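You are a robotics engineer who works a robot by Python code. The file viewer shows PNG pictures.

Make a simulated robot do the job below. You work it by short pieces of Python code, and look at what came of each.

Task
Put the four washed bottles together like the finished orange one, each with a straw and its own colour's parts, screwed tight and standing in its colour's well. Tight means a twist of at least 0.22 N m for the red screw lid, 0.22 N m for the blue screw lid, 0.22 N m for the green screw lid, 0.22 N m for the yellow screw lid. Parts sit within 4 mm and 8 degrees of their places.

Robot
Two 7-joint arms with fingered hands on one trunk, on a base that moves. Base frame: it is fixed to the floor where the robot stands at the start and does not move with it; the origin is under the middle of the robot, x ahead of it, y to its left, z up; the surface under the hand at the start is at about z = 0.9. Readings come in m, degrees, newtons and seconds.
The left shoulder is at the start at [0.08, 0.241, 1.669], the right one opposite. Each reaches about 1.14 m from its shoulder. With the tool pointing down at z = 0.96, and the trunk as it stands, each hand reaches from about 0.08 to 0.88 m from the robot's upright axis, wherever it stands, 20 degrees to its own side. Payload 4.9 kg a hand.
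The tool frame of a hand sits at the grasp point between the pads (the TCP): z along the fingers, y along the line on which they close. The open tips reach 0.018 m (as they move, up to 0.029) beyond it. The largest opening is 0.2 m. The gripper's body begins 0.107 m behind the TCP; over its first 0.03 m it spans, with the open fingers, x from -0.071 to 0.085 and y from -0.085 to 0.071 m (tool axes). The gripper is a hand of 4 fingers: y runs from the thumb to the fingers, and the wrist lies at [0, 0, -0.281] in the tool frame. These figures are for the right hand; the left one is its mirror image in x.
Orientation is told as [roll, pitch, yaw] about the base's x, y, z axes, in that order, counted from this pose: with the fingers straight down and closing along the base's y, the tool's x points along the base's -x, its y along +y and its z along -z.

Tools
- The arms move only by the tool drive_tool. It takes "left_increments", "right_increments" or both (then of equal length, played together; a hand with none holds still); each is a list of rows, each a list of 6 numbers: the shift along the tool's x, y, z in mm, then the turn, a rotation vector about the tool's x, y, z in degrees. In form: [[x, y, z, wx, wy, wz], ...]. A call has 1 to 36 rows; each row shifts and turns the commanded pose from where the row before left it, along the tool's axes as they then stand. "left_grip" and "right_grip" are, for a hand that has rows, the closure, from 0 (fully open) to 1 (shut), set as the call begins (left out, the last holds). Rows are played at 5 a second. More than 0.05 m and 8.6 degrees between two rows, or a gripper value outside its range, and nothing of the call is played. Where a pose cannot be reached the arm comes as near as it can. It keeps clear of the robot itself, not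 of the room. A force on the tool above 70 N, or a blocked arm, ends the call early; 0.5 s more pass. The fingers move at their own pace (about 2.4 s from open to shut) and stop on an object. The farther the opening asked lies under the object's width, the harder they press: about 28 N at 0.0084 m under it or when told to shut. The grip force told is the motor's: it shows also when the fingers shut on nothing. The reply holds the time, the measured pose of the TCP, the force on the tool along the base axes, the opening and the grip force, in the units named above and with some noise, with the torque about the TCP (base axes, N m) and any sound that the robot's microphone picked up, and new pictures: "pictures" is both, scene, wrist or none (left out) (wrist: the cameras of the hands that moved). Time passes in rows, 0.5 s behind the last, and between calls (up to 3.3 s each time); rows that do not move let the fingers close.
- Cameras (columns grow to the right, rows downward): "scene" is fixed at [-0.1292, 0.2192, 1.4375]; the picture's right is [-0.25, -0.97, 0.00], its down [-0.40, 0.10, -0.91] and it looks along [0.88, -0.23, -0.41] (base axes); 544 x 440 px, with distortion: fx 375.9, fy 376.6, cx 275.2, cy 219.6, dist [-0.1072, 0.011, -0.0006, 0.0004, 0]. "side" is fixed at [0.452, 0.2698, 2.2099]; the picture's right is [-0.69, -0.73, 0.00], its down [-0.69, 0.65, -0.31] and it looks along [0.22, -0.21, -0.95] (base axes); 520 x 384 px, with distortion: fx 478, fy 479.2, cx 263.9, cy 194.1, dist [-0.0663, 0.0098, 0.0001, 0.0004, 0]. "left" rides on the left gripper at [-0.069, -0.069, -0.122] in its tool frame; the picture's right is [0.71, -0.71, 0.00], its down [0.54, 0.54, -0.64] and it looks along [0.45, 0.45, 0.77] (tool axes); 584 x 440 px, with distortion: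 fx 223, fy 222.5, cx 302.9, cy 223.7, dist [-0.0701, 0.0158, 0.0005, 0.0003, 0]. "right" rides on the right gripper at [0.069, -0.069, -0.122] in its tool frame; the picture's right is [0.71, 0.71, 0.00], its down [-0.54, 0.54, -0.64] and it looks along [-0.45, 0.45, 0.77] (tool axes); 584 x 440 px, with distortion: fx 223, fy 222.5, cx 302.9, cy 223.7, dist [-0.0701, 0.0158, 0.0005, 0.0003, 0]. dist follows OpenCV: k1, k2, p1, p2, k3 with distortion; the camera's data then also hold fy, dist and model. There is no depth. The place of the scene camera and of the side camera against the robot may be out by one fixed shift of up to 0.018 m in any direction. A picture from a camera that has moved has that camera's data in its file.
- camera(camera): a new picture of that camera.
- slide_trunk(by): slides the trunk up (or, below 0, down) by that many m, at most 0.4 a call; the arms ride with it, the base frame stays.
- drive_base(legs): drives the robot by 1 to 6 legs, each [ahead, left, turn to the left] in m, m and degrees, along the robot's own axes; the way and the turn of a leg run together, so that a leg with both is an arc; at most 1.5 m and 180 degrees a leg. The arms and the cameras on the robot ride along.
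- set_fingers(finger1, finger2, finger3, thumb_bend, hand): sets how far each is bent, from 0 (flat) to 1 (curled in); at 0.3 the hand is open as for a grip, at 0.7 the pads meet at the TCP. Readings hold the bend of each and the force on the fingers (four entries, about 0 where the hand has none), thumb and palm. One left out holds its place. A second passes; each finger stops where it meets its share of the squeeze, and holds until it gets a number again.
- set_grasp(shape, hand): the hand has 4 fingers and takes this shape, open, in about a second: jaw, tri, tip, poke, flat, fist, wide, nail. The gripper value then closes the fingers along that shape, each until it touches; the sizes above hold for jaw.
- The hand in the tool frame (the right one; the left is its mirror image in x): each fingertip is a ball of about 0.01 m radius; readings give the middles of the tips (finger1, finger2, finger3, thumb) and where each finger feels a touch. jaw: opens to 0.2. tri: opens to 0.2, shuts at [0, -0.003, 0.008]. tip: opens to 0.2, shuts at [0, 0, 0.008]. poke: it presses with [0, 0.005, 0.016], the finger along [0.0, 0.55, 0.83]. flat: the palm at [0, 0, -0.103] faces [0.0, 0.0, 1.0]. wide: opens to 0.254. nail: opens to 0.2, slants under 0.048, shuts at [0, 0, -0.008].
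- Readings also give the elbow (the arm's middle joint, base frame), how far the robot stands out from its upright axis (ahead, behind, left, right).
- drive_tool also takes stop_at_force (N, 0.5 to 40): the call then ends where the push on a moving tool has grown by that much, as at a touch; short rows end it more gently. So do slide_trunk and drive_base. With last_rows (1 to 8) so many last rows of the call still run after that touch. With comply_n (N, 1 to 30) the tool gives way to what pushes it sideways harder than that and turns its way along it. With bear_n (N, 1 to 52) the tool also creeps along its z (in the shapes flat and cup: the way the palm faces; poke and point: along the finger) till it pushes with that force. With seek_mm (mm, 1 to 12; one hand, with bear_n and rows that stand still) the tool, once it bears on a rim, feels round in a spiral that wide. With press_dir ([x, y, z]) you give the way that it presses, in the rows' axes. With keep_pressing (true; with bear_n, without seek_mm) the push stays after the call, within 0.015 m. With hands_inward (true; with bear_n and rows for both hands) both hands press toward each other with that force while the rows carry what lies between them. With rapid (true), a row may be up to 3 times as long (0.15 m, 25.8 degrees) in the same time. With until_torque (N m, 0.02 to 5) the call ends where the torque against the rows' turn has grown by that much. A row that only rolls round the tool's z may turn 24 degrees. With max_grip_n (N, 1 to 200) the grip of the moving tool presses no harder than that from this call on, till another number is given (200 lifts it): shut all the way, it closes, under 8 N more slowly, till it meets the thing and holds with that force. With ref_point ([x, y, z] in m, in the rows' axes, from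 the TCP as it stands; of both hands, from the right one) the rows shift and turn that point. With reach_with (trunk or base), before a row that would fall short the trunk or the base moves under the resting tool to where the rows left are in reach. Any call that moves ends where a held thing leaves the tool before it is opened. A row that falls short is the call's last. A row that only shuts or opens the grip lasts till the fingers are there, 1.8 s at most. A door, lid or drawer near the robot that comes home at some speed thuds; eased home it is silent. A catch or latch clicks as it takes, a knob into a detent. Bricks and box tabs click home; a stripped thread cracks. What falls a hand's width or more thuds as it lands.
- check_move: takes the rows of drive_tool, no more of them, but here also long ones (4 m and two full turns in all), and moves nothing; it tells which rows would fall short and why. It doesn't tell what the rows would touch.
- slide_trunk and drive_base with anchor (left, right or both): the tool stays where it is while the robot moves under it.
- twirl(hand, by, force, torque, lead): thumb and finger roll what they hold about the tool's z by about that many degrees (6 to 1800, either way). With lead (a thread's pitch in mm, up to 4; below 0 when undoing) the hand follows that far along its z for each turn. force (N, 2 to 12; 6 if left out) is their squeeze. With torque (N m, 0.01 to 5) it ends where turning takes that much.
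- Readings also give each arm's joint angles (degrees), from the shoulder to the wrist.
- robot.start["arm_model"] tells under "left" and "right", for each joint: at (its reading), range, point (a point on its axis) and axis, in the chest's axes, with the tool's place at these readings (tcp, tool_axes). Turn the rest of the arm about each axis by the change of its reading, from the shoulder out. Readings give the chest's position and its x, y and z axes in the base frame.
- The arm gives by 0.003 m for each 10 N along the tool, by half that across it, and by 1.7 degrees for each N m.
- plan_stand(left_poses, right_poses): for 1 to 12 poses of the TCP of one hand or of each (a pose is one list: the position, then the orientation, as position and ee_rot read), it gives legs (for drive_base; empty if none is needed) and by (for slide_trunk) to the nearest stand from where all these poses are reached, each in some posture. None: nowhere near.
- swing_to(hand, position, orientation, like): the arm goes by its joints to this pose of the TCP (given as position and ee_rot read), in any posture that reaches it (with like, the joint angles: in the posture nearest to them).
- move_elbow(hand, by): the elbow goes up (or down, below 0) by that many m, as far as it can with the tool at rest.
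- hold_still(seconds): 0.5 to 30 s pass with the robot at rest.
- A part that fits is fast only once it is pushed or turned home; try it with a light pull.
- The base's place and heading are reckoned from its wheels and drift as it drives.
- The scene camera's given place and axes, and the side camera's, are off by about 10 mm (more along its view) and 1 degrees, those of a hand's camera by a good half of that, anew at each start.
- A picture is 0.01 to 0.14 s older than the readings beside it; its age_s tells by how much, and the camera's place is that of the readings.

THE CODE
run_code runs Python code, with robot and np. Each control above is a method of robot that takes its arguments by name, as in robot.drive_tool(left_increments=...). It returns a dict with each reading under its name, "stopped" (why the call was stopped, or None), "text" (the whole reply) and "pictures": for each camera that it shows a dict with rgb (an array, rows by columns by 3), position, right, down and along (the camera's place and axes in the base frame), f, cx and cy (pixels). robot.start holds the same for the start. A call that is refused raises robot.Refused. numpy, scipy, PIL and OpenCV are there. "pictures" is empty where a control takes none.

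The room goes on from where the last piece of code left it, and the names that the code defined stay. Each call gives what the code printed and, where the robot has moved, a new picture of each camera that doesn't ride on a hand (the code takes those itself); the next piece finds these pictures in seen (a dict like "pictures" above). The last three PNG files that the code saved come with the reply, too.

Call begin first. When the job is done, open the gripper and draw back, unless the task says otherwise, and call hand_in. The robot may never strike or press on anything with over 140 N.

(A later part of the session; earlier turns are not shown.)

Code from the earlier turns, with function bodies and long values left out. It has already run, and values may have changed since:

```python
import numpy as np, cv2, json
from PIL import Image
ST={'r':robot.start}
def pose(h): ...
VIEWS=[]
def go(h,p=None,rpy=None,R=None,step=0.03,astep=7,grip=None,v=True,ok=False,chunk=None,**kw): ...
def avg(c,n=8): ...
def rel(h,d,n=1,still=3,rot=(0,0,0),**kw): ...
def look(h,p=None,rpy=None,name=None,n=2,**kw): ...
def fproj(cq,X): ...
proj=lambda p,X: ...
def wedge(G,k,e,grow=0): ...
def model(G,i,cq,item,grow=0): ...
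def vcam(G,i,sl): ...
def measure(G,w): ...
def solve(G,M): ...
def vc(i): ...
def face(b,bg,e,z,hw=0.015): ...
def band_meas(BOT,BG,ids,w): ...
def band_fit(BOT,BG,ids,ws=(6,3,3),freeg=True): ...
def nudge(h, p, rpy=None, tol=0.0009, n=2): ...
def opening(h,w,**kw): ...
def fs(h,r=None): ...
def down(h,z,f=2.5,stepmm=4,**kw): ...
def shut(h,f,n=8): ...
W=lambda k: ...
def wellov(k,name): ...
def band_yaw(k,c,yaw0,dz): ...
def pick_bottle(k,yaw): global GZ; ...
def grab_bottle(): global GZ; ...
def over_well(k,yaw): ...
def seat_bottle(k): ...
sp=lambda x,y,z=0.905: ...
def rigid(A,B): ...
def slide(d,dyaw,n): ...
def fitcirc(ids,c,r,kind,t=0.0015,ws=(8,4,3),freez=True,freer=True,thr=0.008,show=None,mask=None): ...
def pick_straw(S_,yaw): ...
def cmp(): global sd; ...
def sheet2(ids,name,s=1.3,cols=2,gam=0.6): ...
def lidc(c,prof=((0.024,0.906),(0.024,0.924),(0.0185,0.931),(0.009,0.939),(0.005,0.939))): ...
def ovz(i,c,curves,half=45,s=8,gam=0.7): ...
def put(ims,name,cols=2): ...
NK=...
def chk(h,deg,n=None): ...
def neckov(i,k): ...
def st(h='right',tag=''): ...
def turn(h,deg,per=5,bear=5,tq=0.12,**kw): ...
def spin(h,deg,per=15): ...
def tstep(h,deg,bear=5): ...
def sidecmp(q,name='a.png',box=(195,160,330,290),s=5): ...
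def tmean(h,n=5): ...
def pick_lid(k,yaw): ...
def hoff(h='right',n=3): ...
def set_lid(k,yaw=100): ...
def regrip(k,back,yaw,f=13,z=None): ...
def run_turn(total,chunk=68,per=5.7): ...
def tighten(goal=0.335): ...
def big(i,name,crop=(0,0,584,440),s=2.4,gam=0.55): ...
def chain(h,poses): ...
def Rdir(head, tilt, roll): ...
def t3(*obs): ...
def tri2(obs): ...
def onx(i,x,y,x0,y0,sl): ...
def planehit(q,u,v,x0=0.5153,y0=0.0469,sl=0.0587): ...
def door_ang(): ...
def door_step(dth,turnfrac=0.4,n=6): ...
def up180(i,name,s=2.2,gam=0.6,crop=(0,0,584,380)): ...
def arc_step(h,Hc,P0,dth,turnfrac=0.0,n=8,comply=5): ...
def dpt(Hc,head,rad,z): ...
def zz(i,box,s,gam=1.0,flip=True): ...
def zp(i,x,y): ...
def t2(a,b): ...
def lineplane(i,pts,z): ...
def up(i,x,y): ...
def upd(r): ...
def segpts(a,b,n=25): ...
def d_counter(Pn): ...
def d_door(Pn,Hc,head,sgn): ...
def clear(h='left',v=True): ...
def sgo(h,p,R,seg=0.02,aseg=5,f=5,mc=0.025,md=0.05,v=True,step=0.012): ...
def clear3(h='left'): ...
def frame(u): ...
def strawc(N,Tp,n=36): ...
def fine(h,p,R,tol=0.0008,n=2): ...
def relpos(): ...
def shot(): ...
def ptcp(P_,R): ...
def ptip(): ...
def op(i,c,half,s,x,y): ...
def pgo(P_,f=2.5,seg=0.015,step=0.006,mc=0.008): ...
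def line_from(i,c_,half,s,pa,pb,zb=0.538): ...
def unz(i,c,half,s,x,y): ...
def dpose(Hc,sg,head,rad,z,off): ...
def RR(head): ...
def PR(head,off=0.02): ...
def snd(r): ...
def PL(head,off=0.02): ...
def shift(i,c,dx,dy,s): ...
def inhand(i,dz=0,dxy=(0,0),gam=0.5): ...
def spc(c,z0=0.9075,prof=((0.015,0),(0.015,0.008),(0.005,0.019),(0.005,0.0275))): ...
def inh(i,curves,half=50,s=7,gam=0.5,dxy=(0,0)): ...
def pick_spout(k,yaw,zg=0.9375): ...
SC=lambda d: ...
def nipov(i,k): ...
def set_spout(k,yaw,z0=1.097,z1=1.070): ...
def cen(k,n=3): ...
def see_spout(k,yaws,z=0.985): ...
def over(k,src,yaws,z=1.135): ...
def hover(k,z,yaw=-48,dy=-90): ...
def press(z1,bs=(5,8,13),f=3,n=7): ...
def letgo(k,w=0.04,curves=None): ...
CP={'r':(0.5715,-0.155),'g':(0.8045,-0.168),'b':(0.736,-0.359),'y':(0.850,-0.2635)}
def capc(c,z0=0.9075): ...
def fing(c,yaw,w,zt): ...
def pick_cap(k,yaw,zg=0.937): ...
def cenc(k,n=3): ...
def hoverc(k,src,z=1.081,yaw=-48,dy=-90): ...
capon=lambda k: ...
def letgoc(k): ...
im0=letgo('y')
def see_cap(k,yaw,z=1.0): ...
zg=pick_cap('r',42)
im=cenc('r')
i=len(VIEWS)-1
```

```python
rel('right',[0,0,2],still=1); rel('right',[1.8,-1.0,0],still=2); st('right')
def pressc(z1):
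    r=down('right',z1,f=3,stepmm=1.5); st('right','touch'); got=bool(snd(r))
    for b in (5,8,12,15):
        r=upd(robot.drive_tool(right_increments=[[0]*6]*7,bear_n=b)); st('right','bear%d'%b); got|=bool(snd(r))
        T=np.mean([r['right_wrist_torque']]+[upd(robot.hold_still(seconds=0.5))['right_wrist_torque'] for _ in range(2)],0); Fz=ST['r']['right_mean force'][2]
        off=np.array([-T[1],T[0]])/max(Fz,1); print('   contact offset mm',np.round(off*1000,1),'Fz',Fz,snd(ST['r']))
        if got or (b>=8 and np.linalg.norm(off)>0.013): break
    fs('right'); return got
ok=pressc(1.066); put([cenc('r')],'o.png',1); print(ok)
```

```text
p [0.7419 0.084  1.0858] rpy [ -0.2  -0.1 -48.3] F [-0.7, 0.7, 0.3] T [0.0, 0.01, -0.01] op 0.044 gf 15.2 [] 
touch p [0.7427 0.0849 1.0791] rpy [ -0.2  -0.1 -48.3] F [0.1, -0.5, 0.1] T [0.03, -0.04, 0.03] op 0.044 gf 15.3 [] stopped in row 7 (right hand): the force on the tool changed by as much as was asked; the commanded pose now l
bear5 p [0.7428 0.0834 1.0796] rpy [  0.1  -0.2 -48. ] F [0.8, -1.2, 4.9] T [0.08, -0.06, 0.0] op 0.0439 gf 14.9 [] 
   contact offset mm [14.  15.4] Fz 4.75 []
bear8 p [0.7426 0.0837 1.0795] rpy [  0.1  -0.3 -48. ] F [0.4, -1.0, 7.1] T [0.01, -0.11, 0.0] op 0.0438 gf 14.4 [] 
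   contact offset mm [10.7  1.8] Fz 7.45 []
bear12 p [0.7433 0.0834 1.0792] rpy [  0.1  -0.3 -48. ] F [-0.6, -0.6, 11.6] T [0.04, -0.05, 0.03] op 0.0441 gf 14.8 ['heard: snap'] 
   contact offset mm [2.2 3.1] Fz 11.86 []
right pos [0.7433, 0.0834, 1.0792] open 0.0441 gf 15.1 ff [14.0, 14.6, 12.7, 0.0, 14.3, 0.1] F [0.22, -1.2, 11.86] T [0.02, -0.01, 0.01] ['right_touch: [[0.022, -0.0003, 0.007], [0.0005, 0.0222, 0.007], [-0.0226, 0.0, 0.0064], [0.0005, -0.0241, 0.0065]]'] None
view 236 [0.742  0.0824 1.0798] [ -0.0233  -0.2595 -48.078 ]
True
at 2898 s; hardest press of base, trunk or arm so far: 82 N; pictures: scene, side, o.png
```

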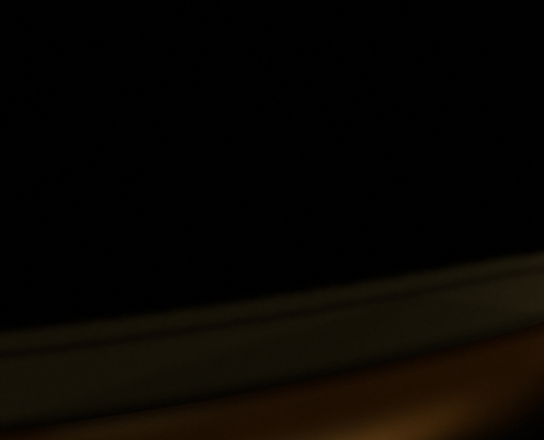

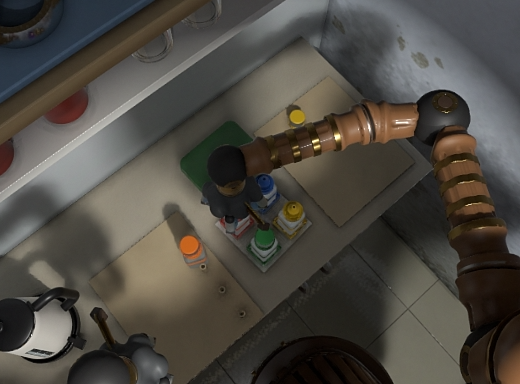

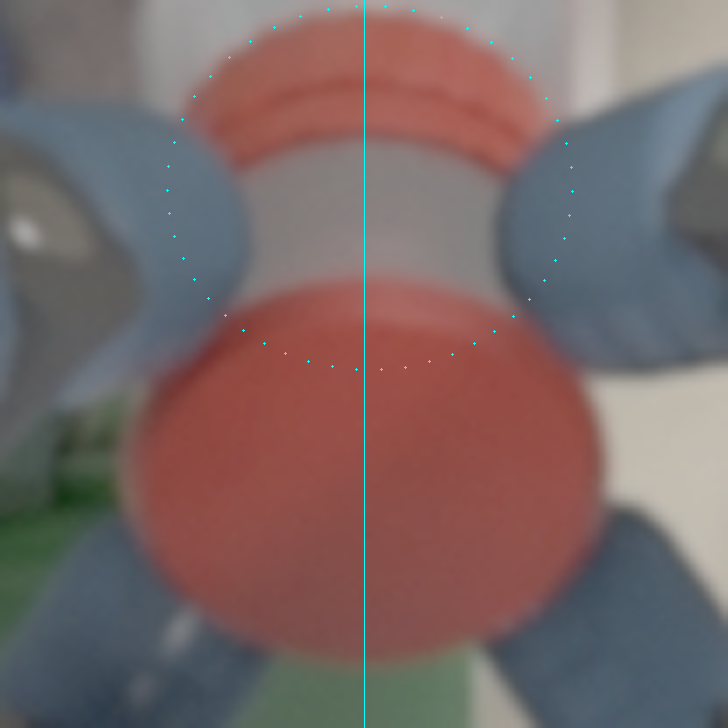

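```python
r=upd(robot.drive_tool(right_increments=[[0]*6]*7,bear_n=16)); st('right','bear16')
im0=letgoc('r')
go('right',(0.736,-0.15,1.15),(0,0,-48),v=False)
go('right',(*CP['b'],1.12),(0,0,-48),chunk=3,v=False)
im,i=see_cap('b',-48); print(i); put([im,im0],'o.png',2); clear('right')
```

```text
bear16 p [0.7432 0.0835 1.0787] rpy [  0.1  -0.3 -48. ] F [0.4, -2.3, 17.7] T [0.02, -0.01, -0.01] op 0.0443 gf 14.9 [] 
view 237 [0.7415 0.0853 1.1486] [ -0.2731  -0.1767 -47.9531]
view 238 [ 0.737  -0.3587  1.0023] [  0.0001  -0.0161 -48.0647]
238
clear {'ctr': (0.133, 'hand'), 'dL': (0.393, 'hand'), 'dR': (0.245, 'hand')} elb [ 0.3288 -0.3849  1.3756] q [76.7, 76.2, -99.9, 83.3, 77.1, -78.6, -32.3]
at 2915 s; hardest press of base, trunk or arm so far: 82 N; pictures: scene, side, o.png
```

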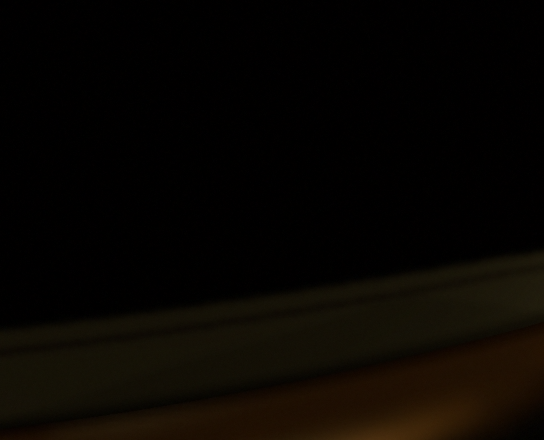

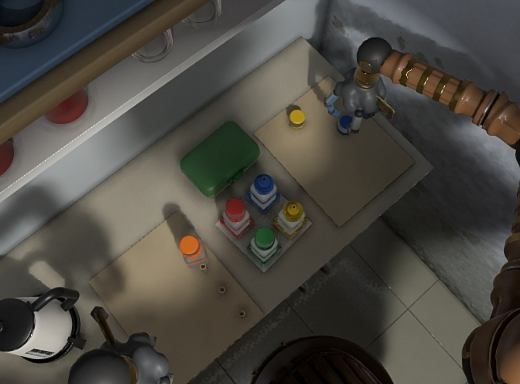

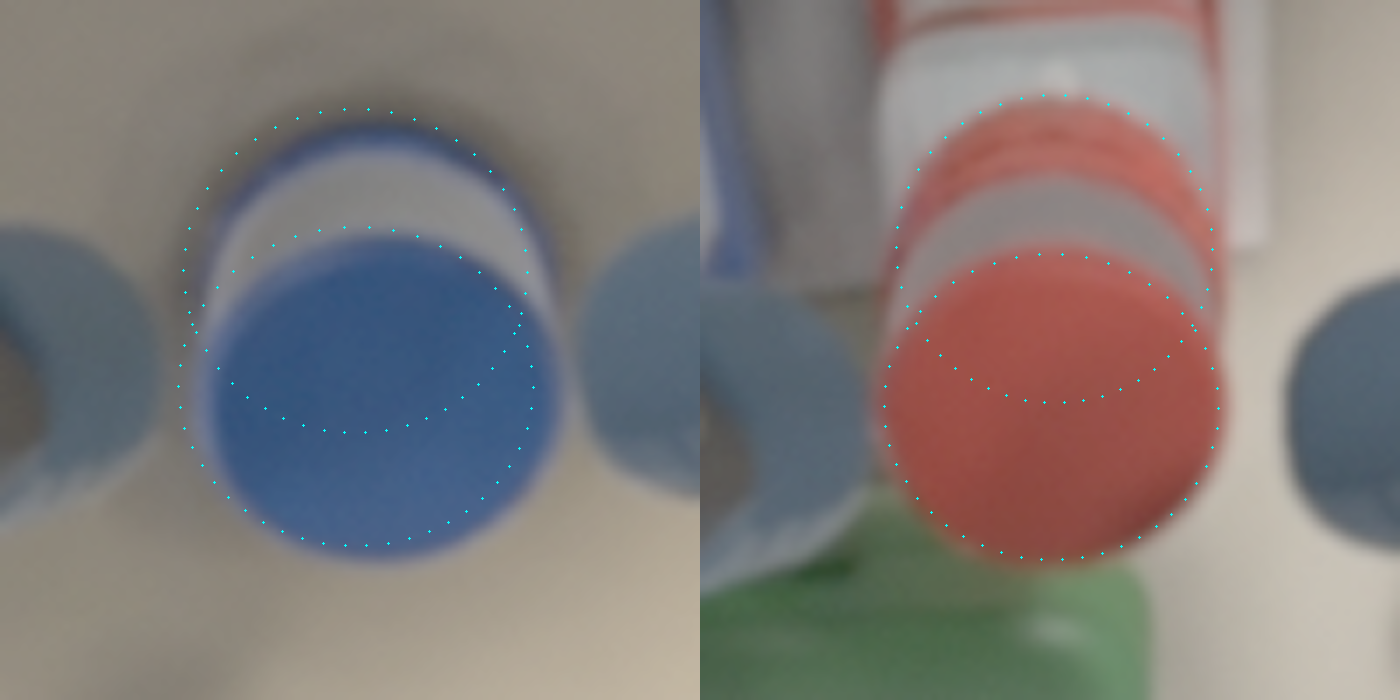

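```python
CP['b']=tuple(shift(238,(*CP['b'],0.9425),23,14,7)); print(CP['b'])
zg=pick_cap('b',-48,zg=0.932); print(zg); assert 0.040<ST['r']['right_opening']<0.048
upd(robot.drive_tool(right_increments=[[0]*6]*3,max_grip_n=14))
hoverc('b',CP['b'],z=1.081)
Image.fromarray(inh(len(VIEWS)-1,[(0.0245,zg-0.9075),(0.0222,zg-0.9425)],70,5)).save('o2.png')
```

```text
(np.float64(0.7381449484341919), np.float64(-0.35622549846164026))
at [ 0.7389 -0.3566  0.9792] err mm [-0.7  0.3 -1.2] rot [  0.  -0. -48.]
down p [ 0.7392 -0.3571  0.9323] rpy [  0.   0. -48.] F [-0.1, 0.4, 0.1] T [0.01, 0.02, -0.01] op 0.0552 gf 0.1 [] 
err [-0.5 -0.7  0.5]
right pos [0.7386, -0.3556, 0.9315] open 0.0414 gf 10.0 ff [7.9, 10.0, 9.1, 0.0, 10.0, 0.0] F [0.07, -0.35, -0.11] T [-0.03, -0.01, -0.01] ['right_touch: [[0.0227, 0.0025, 0.0078], [-0.0019, 0.0241, 0.0075], [-0.0238, -0.0011, 0.0082], [0.0013, -0.0223, 0.0079]]'] None
right pos [0.7388, -0.3564, 0.9703] open 0.0414 gf 10.2 ff [7.7, 10.2, 9.0, 0.0, 10.3, 0.0] F [-0.06, 0.57, 0.16] T [0.04, 0.01, 0.0] ['right_touch: [[0.023, 0.0022, 0.0082], [-0.0023, 0.0244, 0.0081], [-0.0234, -0.0012, 0.0083], [0.0007, -0.0232, 0.01]]'] None
0.9315
off [0.4 0.7 0. ]
at [ 0.7468 -0.0239  1.1124] err mm [-1.4  1.9 -0.4] rot [ -0.1  -0.4 -48. ]
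at [ 0.7455 -0.0203  1.0822] err mm [-0.2 -1.7 -1.2] rot [  0.4   0.1 -48. ]
view 239 [ 0.7465 -0.0194  1.0818] [  0.4404   0.0139 -47.9689]
view 240 [ 0.7452 -0.0223  1.081 ] [-0.0353  0.0411 41.9629]
right pos [0.745, -0.0219, 1.0822] open 0.0405 gf 13.9 ff [11.9, 13.5, 13.0, 0.1, 13.2, 0.1] F [-0.17, -0.12, -0.47] T [0.05, 0.02, -0.02] ['right_touch: [[0.0235, 0.0017, 0.0078], [-0.0003, 0.0244, 0.0081], [-0.0239, -0.0015, 0.0081], [0.0017, -0.023, 0.0093]]'] None
at 2955 s; hardest press of base, trunk or arm so far: 82 N; pictures: scene, side, o.png, o2.png
```

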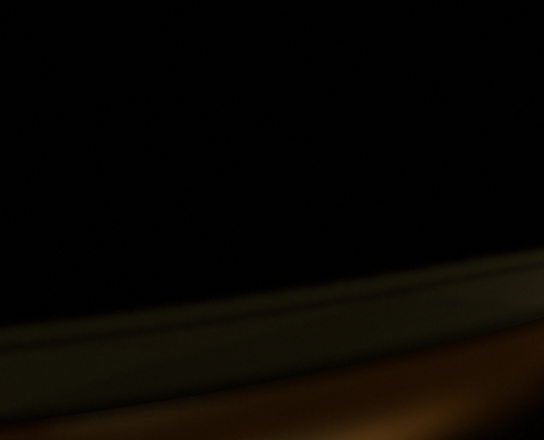

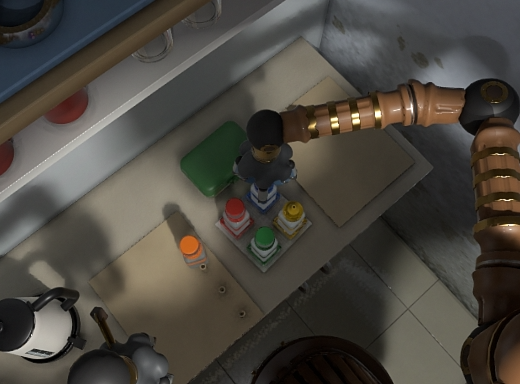

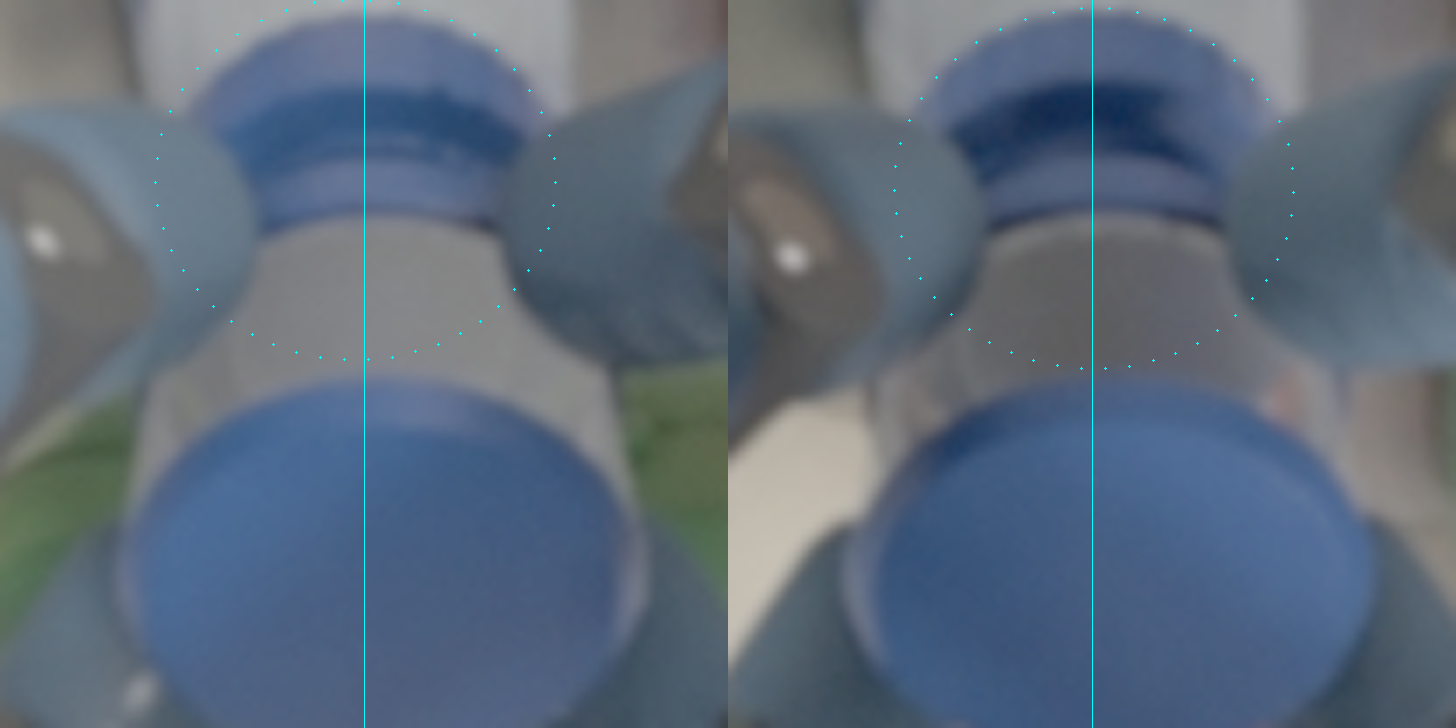

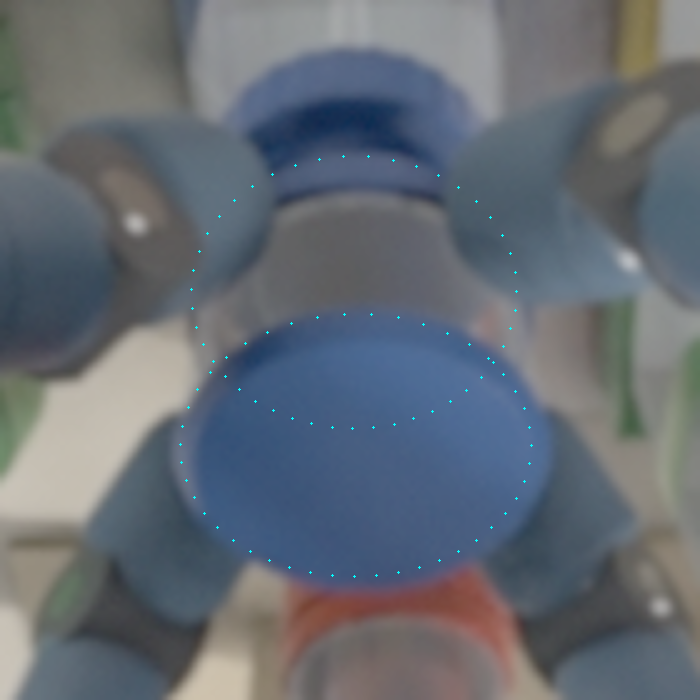

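```python
rel('right',[1.9,1.7,0],still=2); st('right')
ok=pressc(1.055); put([cenc('b')],'o.png',1); print(ok)
```

```text
p [ 0.7462 -0.0192  1.0808] rpy [-0.2  0.  42.1] F [0.7, 0.6, 0.9] T [0.01, 0.01, -0.01] op 0.0405 gf 14.0 [] 
touch p [ 0.7474 -0.0189  1.0696] rpy [-0.2  0.  42.1] F [0.1, 0.4, 0.0] T [0.02, 0.01, 0.02] op 0.0405 gf 13.4 [] stopped in row 11 (right hand): the force on the tool changed by as much as was asked; the commanded pose now 
bear5 p [ 0.7475 -0.0188  1.0691] rpy [-0.3  0.1 42.1] F [-0.7, 0.3, 5.5] T [-0.07, 0.06, 0.01] op 0.0405 gf 13.8 [] 
   contact offset mm [-10.2 -14.3] Fz 4.91 []
bear8 p [ 0.7476 -0.0191  1.0682] rpy [-0.3  0.  42.1] F [-0.7, 1.2, 7.0] T [-0.08, 0.03, -0.01] op 0.0405 gf 14.0 [] 
   contact offset mm [ -4.6 -10.6] Fz 7.23 []
bear12 p [ 0.7462 -0.019   1.0686] rpy [-0.4  0.1 42.1] F [2.0, 0.2, 11.8] T [-0.16, 0.07, 0.03] op 0.0415 gf 13.6 [] 
   contact offset mm [ -5.6 -12.9] Fz 11.33 []
right pos [0.7461, -0.019, 1.0686] open 0.0411 gf 13.3 ff [13.2, 15.2, 13.6, 0.0, 16.7, 0.1] F [0.64, 0.45, 11.33] T [-0.13, 0.04, -0.01] ['right_touch: [[0.0223, 0.0006, 0.0078], [-0.001, 0.0238, 0.0086], [-0.0239, -0.0009, 0.008], [0.0004, -0.0233, 0.009]]'] None
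view 241 [ 0.7474 -0.0192  1.0683] [-0.5185  0.1531 42.0839]
False
at 2968 s; hardest press of base, trunk or arm so far: 82 N; pictures: scene, side, o.png
```

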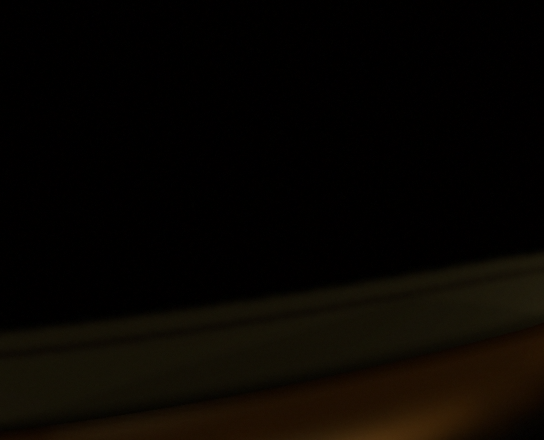

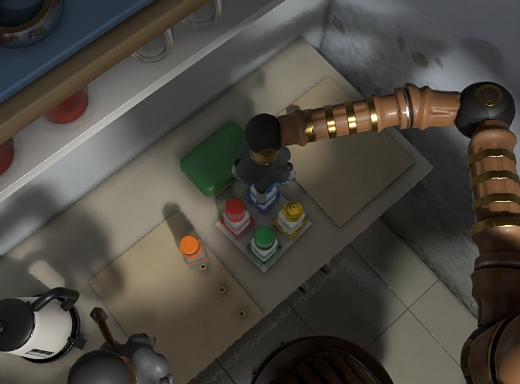

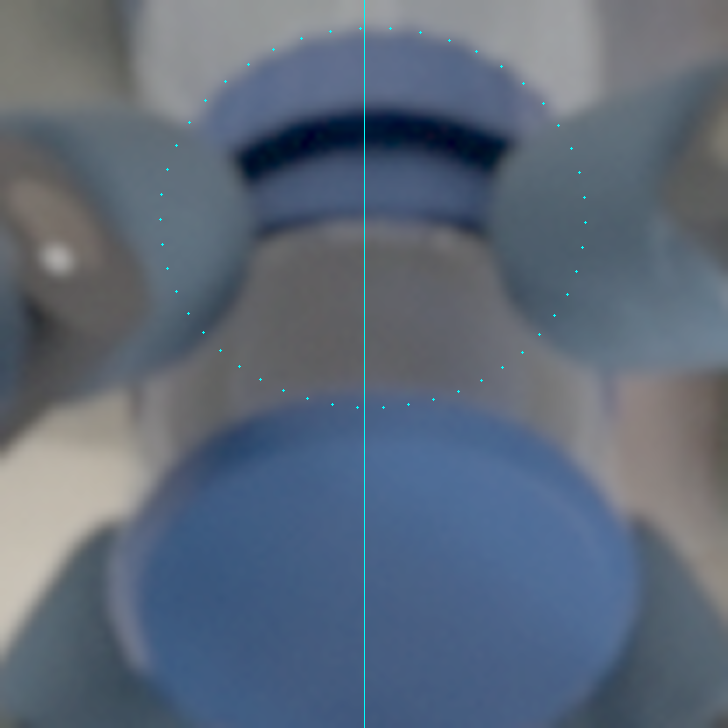

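```python
rel('right',[0,0,5],still=1); p_=pose('right')[0]; 
nudge('right',(0.7468,-0.0215,1.074),(0,0,42),tol=0.0006); 
ok=pressc(1.055); put([cenc('b')],'o.png',1); print(ok)
```

```text
at [ 0.7455 -0.0217  1.0733] err mm [1.3 0.2 0.7] rot [-0.2  0.1 42.1]
touch p [ 0.7483 -0.0215  1.0644] rpy [-0.1  0.1 42.1] F [-0.3, -0.7, 0.2] T [-0.02, -0.01, -0.01] op 0.0411 gf 14.3 [] stopped in row 8 (right hand): the force on the tool changed by as much as was asked; the commanded pose now l
bear5 p [ 0.7484 -0.0214  1.0641] rpy [-0.1  0.1 42.1] F [-1.0, 0.2, 4.6] T [0.01, 0.05, -0.01] op 0.0413 gf 13.4 [] 
   contact offset mm [-8.5  0.7] Fz 4.71 []
bear8 p [ 0.7486 -0.0213  1.064 ] rpy [-0.2  0.  42.1] F [-1.4, -0.3, 7.4] T [-0.03, 0.03, 0.01] op 0.041 gf 13.7 [] 
   contact offset mm [-3.5  1.3] Fz 7.6 []
bear12 p [ 0.7473 -0.0218  1.0642] rpy [-0.2  0.  42. ] F [-2.1, -1.8, 11.7] T [-0.01, 0.02, -0.03] op 0.041 gf 14.5 ['heard: snap'] 
   contact offset mm [-0.3  0.6] Fz 12.02 []
right pos [0.7473, -0.0218, 1.0642] open 0.041 gf 13.7 ff [13.0, 16.9, 13.5, 0.0, 15.6, 0.0] F [-2.08, -1.04, 12.02] T [0.01, 0.0, 0.03] ['right_touch: [[0.0236, 0.0007, 0.0085], [-0.0003, 0.0239, 0.0076], [-0.0239, -0.0012, 0.0081], [0.0006, -0.0231, 0.0087]]'] None
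view 242 [ 0.7471 -0.0219  1.0652] [-0.2259  0.0055 42.0928]
True
at 2984 s; hardest press of base, trunk or arm so far: 82 N; pictures: scene, side, o.png
```

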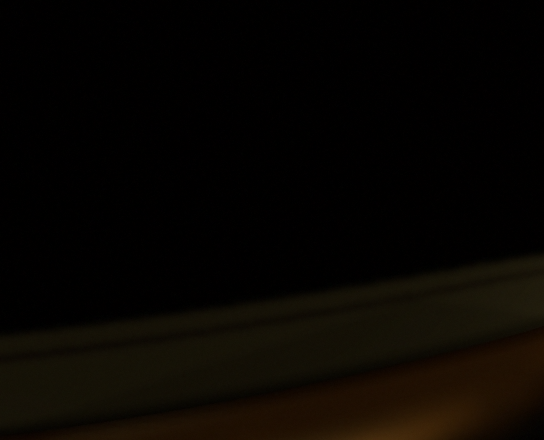

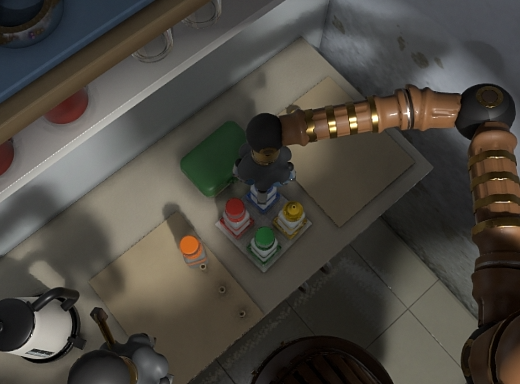

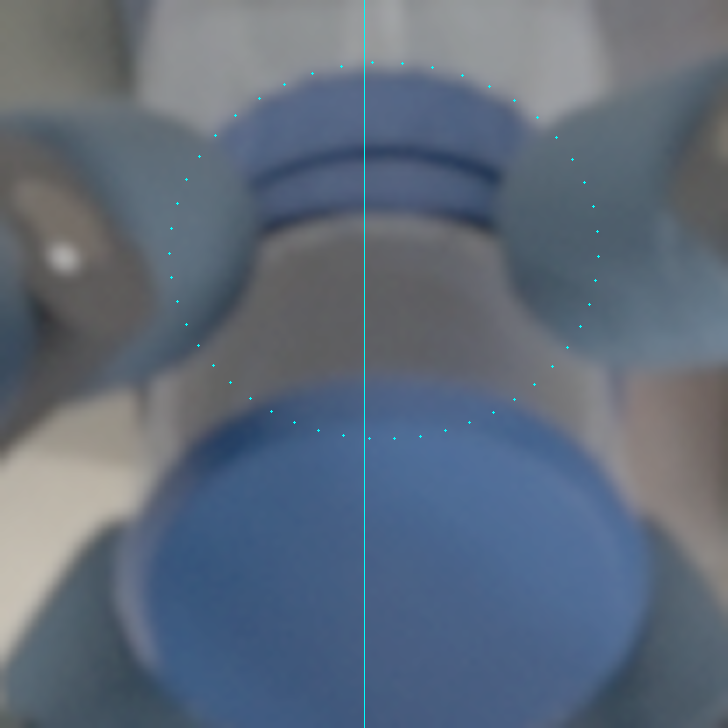

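```python
r=upd(robot.drive_tool(right_increments=[[0]*6]*7,bear_n=16)); st('right','bear16')
im0=letgoc('b')
go('right',(0.78,-0.2,1.13),(0,0,0),v=False)
go('right',(*CP['y'],1.08),(0,0,-20),chunk=3,v=False)
im,i=see_cap('y',-20); print(i); put([im,im0],'o.png',2); clear('right')
```

```text
bear16 p [ 0.7474 -0.0218  1.0639] rpy [-0.3 -0.1 42.1] F [-1.9, -1.9, 16.4] T [0.04, 0.03, 0.03] op 0.0413 gf 13.5 [] 
view 243 [ 0.7468 -0.0219  1.136 ] [-0.184  -0.0654 42.0751]
view 244 [ 0.849  -0.2645  1.0004] [  0.1501  -0.0522 -20.1179]
244
clear {'ctr': (0.13, 'hand'), 'dL': (0.386, 'hand'), 'dR': (0.317, 'hand')} elb [ 0.4423 -0.3263  1.3822] q [59.3, 78.2, -100.1, 71.5, 81.7, -76.5, -54.9]
at 2999 s; hardest press of base, trunk or arm so far: 82 N; pictures: scene, side, o.png
```

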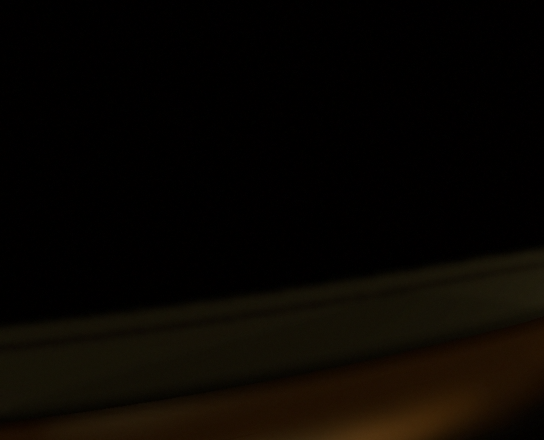

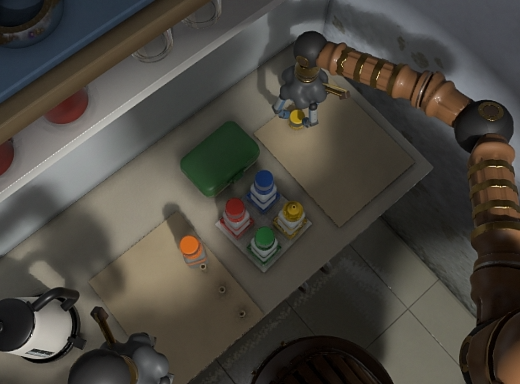

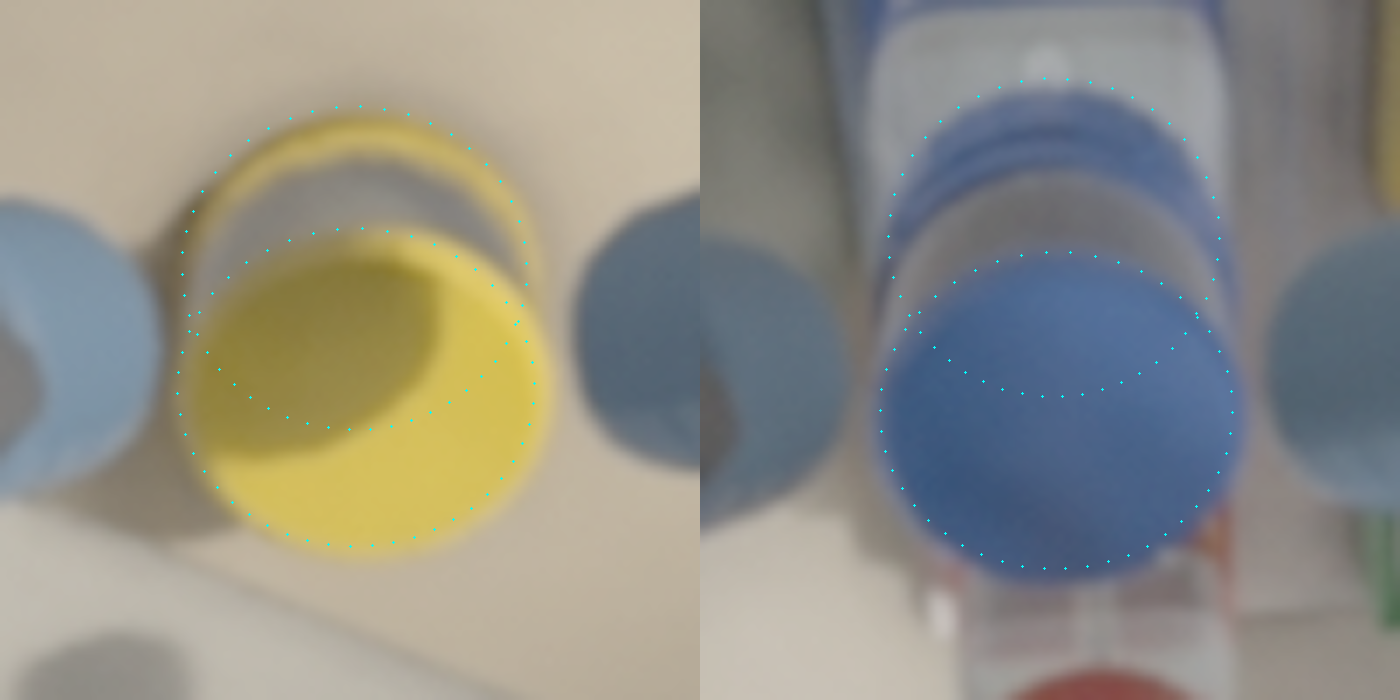

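```python
CP['y']=tuple(shift(244,(*CP['y'],0.9425),10,7,7)); print(CP['y'])
zg=pick_cap('y',-20,zg=0.932); print(zg); assert 0.040<ST['r']['right_opening']<0.048
upd(robot.drive_tool(right_increments=[[0]*6]*3,max_grip_n=14))
go('right',(*CP['y'],1.05),(0,0,-20),v=False)
hoverc('y',(0.76,-0.2),z=1.081)
Image.fromarray(inh(len(VIEWS)-1,[(0.0245,zg-0.9075),(0.0222,zg-0.9425)],70,5)).save('o2.png')
```

```text
(np.float64(0.8503819990492585), np.float64(-0.26195063101951005))
at [ 0.8505 -0.2623  0.9785] err mm [-0.1  0.3 -0.5] rot [  0.   -0.1 -20.1]
down p [ 0.8496 -0.2612  0.9326] rpy [ -0.3   0.  -19.8] F [0.2, -0.4, 0.4] T [0.0, 0.0, -0.02] op 0.0562 gf 0.0 [] 
err [ 0.3  0.4 -0.9]
right pos [0.8501, -0.2624, 0.9328] open 0.043 gf 9.9 ff [9.2, 9.0, 9.0, 0.1, 8.2, 0.0] F [0.21, -0.17, 0.26] T [0.02, -0.02, -0.03] ['right_touch: [[0.0227, 0.0007, 0.0078], [-0.0001, 0.0237, 0.0083], [-0.0237, -0.0004, 0.0084], [0.0012, -0.0228, 0.0071]]'] None
right pos [0.8498, -0.2631, 0.9734] open 0.043 gf 10.2 ff [9.6, 9.3, 8.6, 0.0, 8.1, 0.0] F [0.03, -0.3, -0.13] T [-0.05, -0.03, -0.02] ['right_touch: [[0.0233, -0.0003, 0.0081], [-0.0003, 0.0227, 0.008], [-0.0231, -0.002, 0.0079], [0.0004, -0.023, 0.0069]]'] None
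0.9328
off [-0.2  0.1  0. ]
at [ 0.6409 -0.024   1.112 ] err mm [ 1.  -0.4  0. ] rot [ -0.2  -0.1 -47.9]
at [ 0.6419 -0.0247  1.0813] err mm [-0.   0.3 -0.3] rot [  0.2   0.1 -48.2]
view 245 [ 0.642  -0.0245  1.0811] [  0.1026   0.0185 -48.1546]
view 246 [ 0.6413 -0.0251  1.0815] [ 0.1214 -0.0412 41.9414]
right pos [0.6409, -0.0251, 1.0806] open 0.0426 gf 13.8 ff [13.6, 13.4, 12.6, 0.0, 11.5, 0.0] F [-0.07, 0.21, -0.07] T [-0.01, 0.01, 0.04] ['right_touch: [[0.023, 0.0012, 0.0082], [-0.0005, 0.023, 0.0078], [-0.0236, -0.0008, 0.0074], [0.001, -0.023, 0.0077]]'] None
at 3035 s; hardest press of base, trunk or arm so far: 82 N; pictures: scene, side, o.png, o2.png
```

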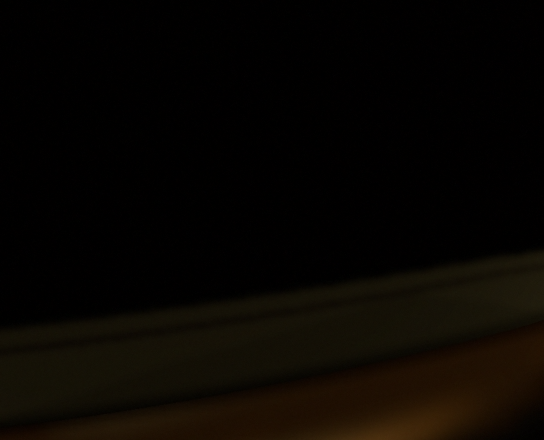

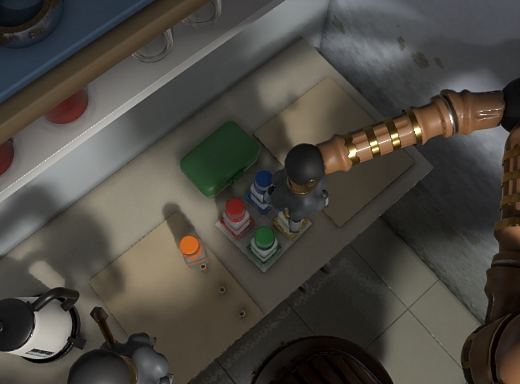

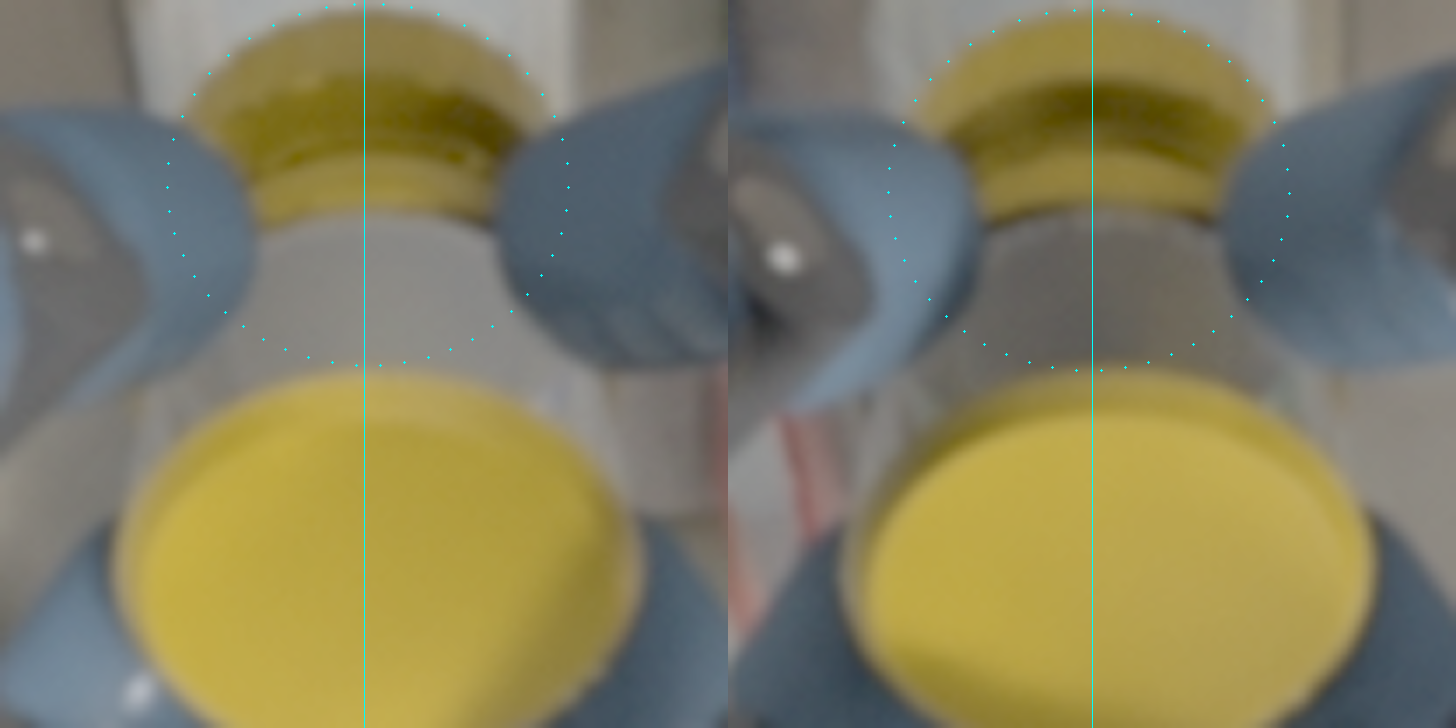

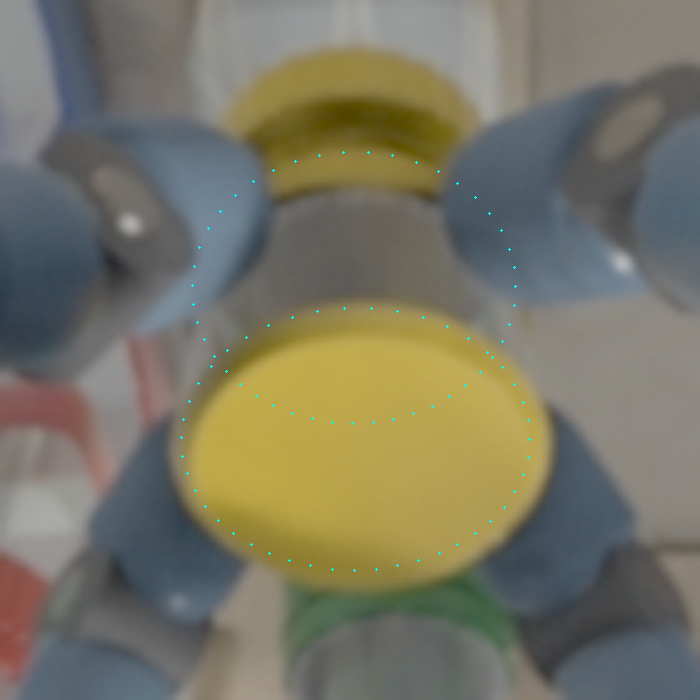

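```python
nudge('right',(0.6425,-0.0250,1.075),(0,0,42),tol=0.0006)
ok=pressc(1.055); put([cenc('y')],'o.png',1); print(ok)
```

```text
at [ 0.6423 -0.0245  1.0743] err mm [ 0.2 -0.5  0.7] rot [ 0.3 -0.  41.9]
touch p [ 0.6424 -0.0254  1.0647] rpy [ 0.3  0.  41.9] F [-0.5, 0.3, -0.1] T [-0.01, 0.02, -0.02] op 0.043 gf 14.5 [] stopped in row 9 (right hand): the force on the tool changed by as much as was asked; the commanded pose now l
bear5 p [ 0.6423 -0.0253  1.0644] rpy [ 0.2 -0.  41.9] F [-1.4, 0.0, 5.6] T [-0.02, 0.01, 0.01] op 0.0422 gf 13.9 [] 
   contact offset mm [-2.5 -4.9] Fz 5.4 []
bear8 p [ 0.6422 -0.0253  1.0642] rpy [ 0.3  0.1 41.9] F [-1.7, -1.0, 6.6] T [0.0, 0.06, 0.05] op 0.0424 gf 14.3 [] 
   contact offset mm [-8.6 -3.8] Fz 7.0 []
bear12 p [ 0.6431 -0.0253  1.0649] rpy [ 0.2 -0.  41.9] F [-1.6, -1.0, 11.9] T [-0.06, 0.02, 0.03] op 0.0428 gf 13.7 ['heard: snap'] 
   contact offset mm [-3.6 -2.8] Fz 12.05 []
right pos [0.6431, -0.0253, 1.0648] open 0.043 gf 14.2 ff [15.4, 15.5, 14.4, 0.0, 13.1, 0.1] F [-2.14, -1.26, 12.05] T [-0.02, 0.03, 0.02] ['right_touch: [[0.0228, 0.0015, 0.0082], [-0.0004, 0.0229, 0.0073], [-0.0231, -0.0002, 0.0072], [0.0008, -0.022, 0.0068]]'] None
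view 247 [ 0.6418 -0.0238  1.0651] [ 0.2439  0.0939 41.9231]
True
at 3049 s; hardest press of base, trunk or arm so far: 82 N; pictures: scene, side, o.png
```

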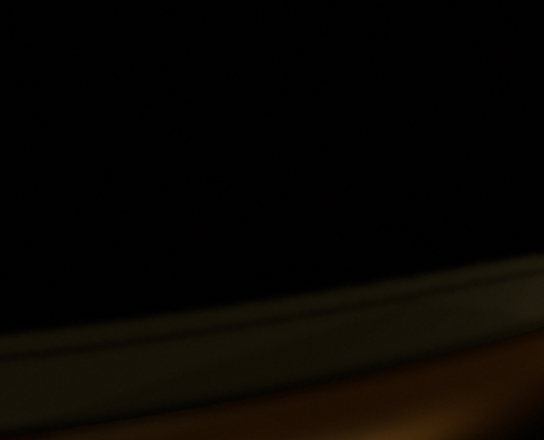

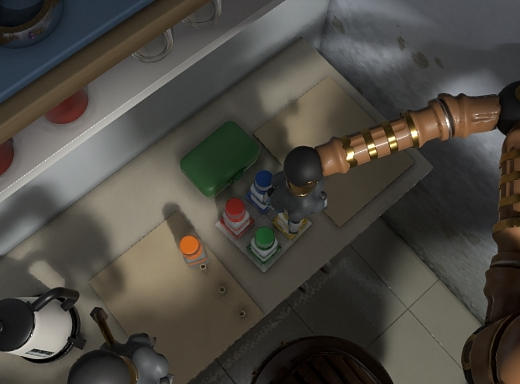

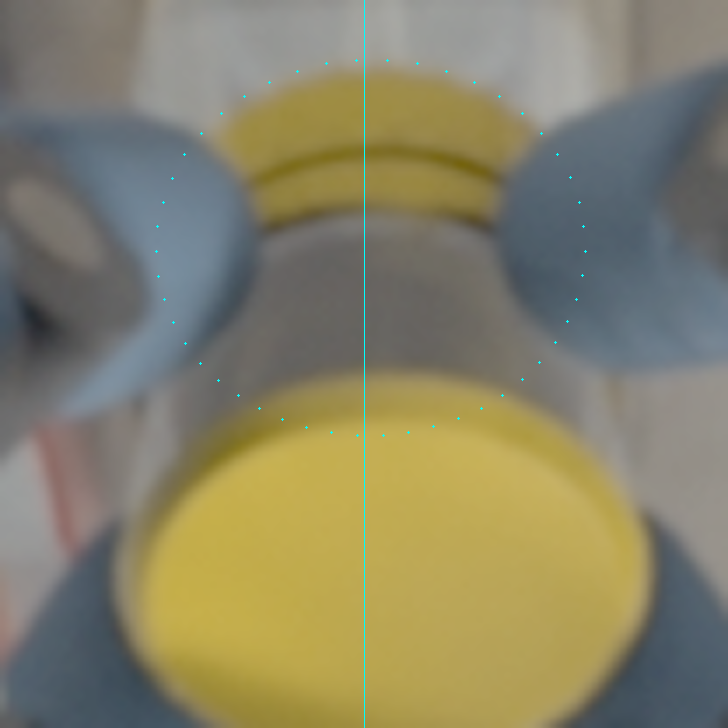

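```python
r=upd(robot.drive_tool(right_increments=[[0]*6]*7,bear_n=16)); st('right','bear16')
im0=letgoc('y'); Image.fromarray(im0).save('o.png')
go('right',(*NK['y'],1.2),(0,0,42),v=False)
go('right',(0.66,-0.2,1.22),(0,0,10),chunk=3)
r=upd(robot.drive_base(legs=[[-0.335,0,0]])); print(r['robot x, y, heading'],r['stopped'],r['right_elbow'],r['left_position'],r['right_position'])
p=avg('scene',4); Image.fromarray(cv2.resize(p['rgb'][190:350,150:350],None,fx=6,fy=6,interpolation=cv2.INTER_CUBIC)).save('sc.png')
```

```text
bear16 p [ 0.6431 -0.0251  1.0645] rpy [ 0.3 -0.1 42. ] F [-1.8, -1.0, 16.0] T [0.01, 0.08, 0.01] op 0.0435 gf 13.9 [] 
view 248 [ 0.6415 -0.0252  1.1338] [ 0.3066  0.0327 41.8924]
right t=3059.9 pos [ 0.6615 -0.2014  1.2228] rot [-0.5, 0.1, 10.1] F [-0.8, -0.5, -0.3] T [-0.05, -0.02, -0.02] open 0.0615 gf 0.1 stop None
   elbow [0.2997, -0.401, 1.5567] out [0.646, 0.3, 0.66, 0.757] q [80.9, 98.9, -94.2, 116.7, 95.6, -82.4, -64.3]
[-0.2284, 0.2635, 0.3] None [-0.0296, -0.4082, 1.5568] [0.249, 0.4489, 1.2503] [0.3284, -0.2075, 1.2218]
at 3062 s; hardest press of base, trunk or arm so far: 82 N; pictures: scene, side, o.png, sc.png
```

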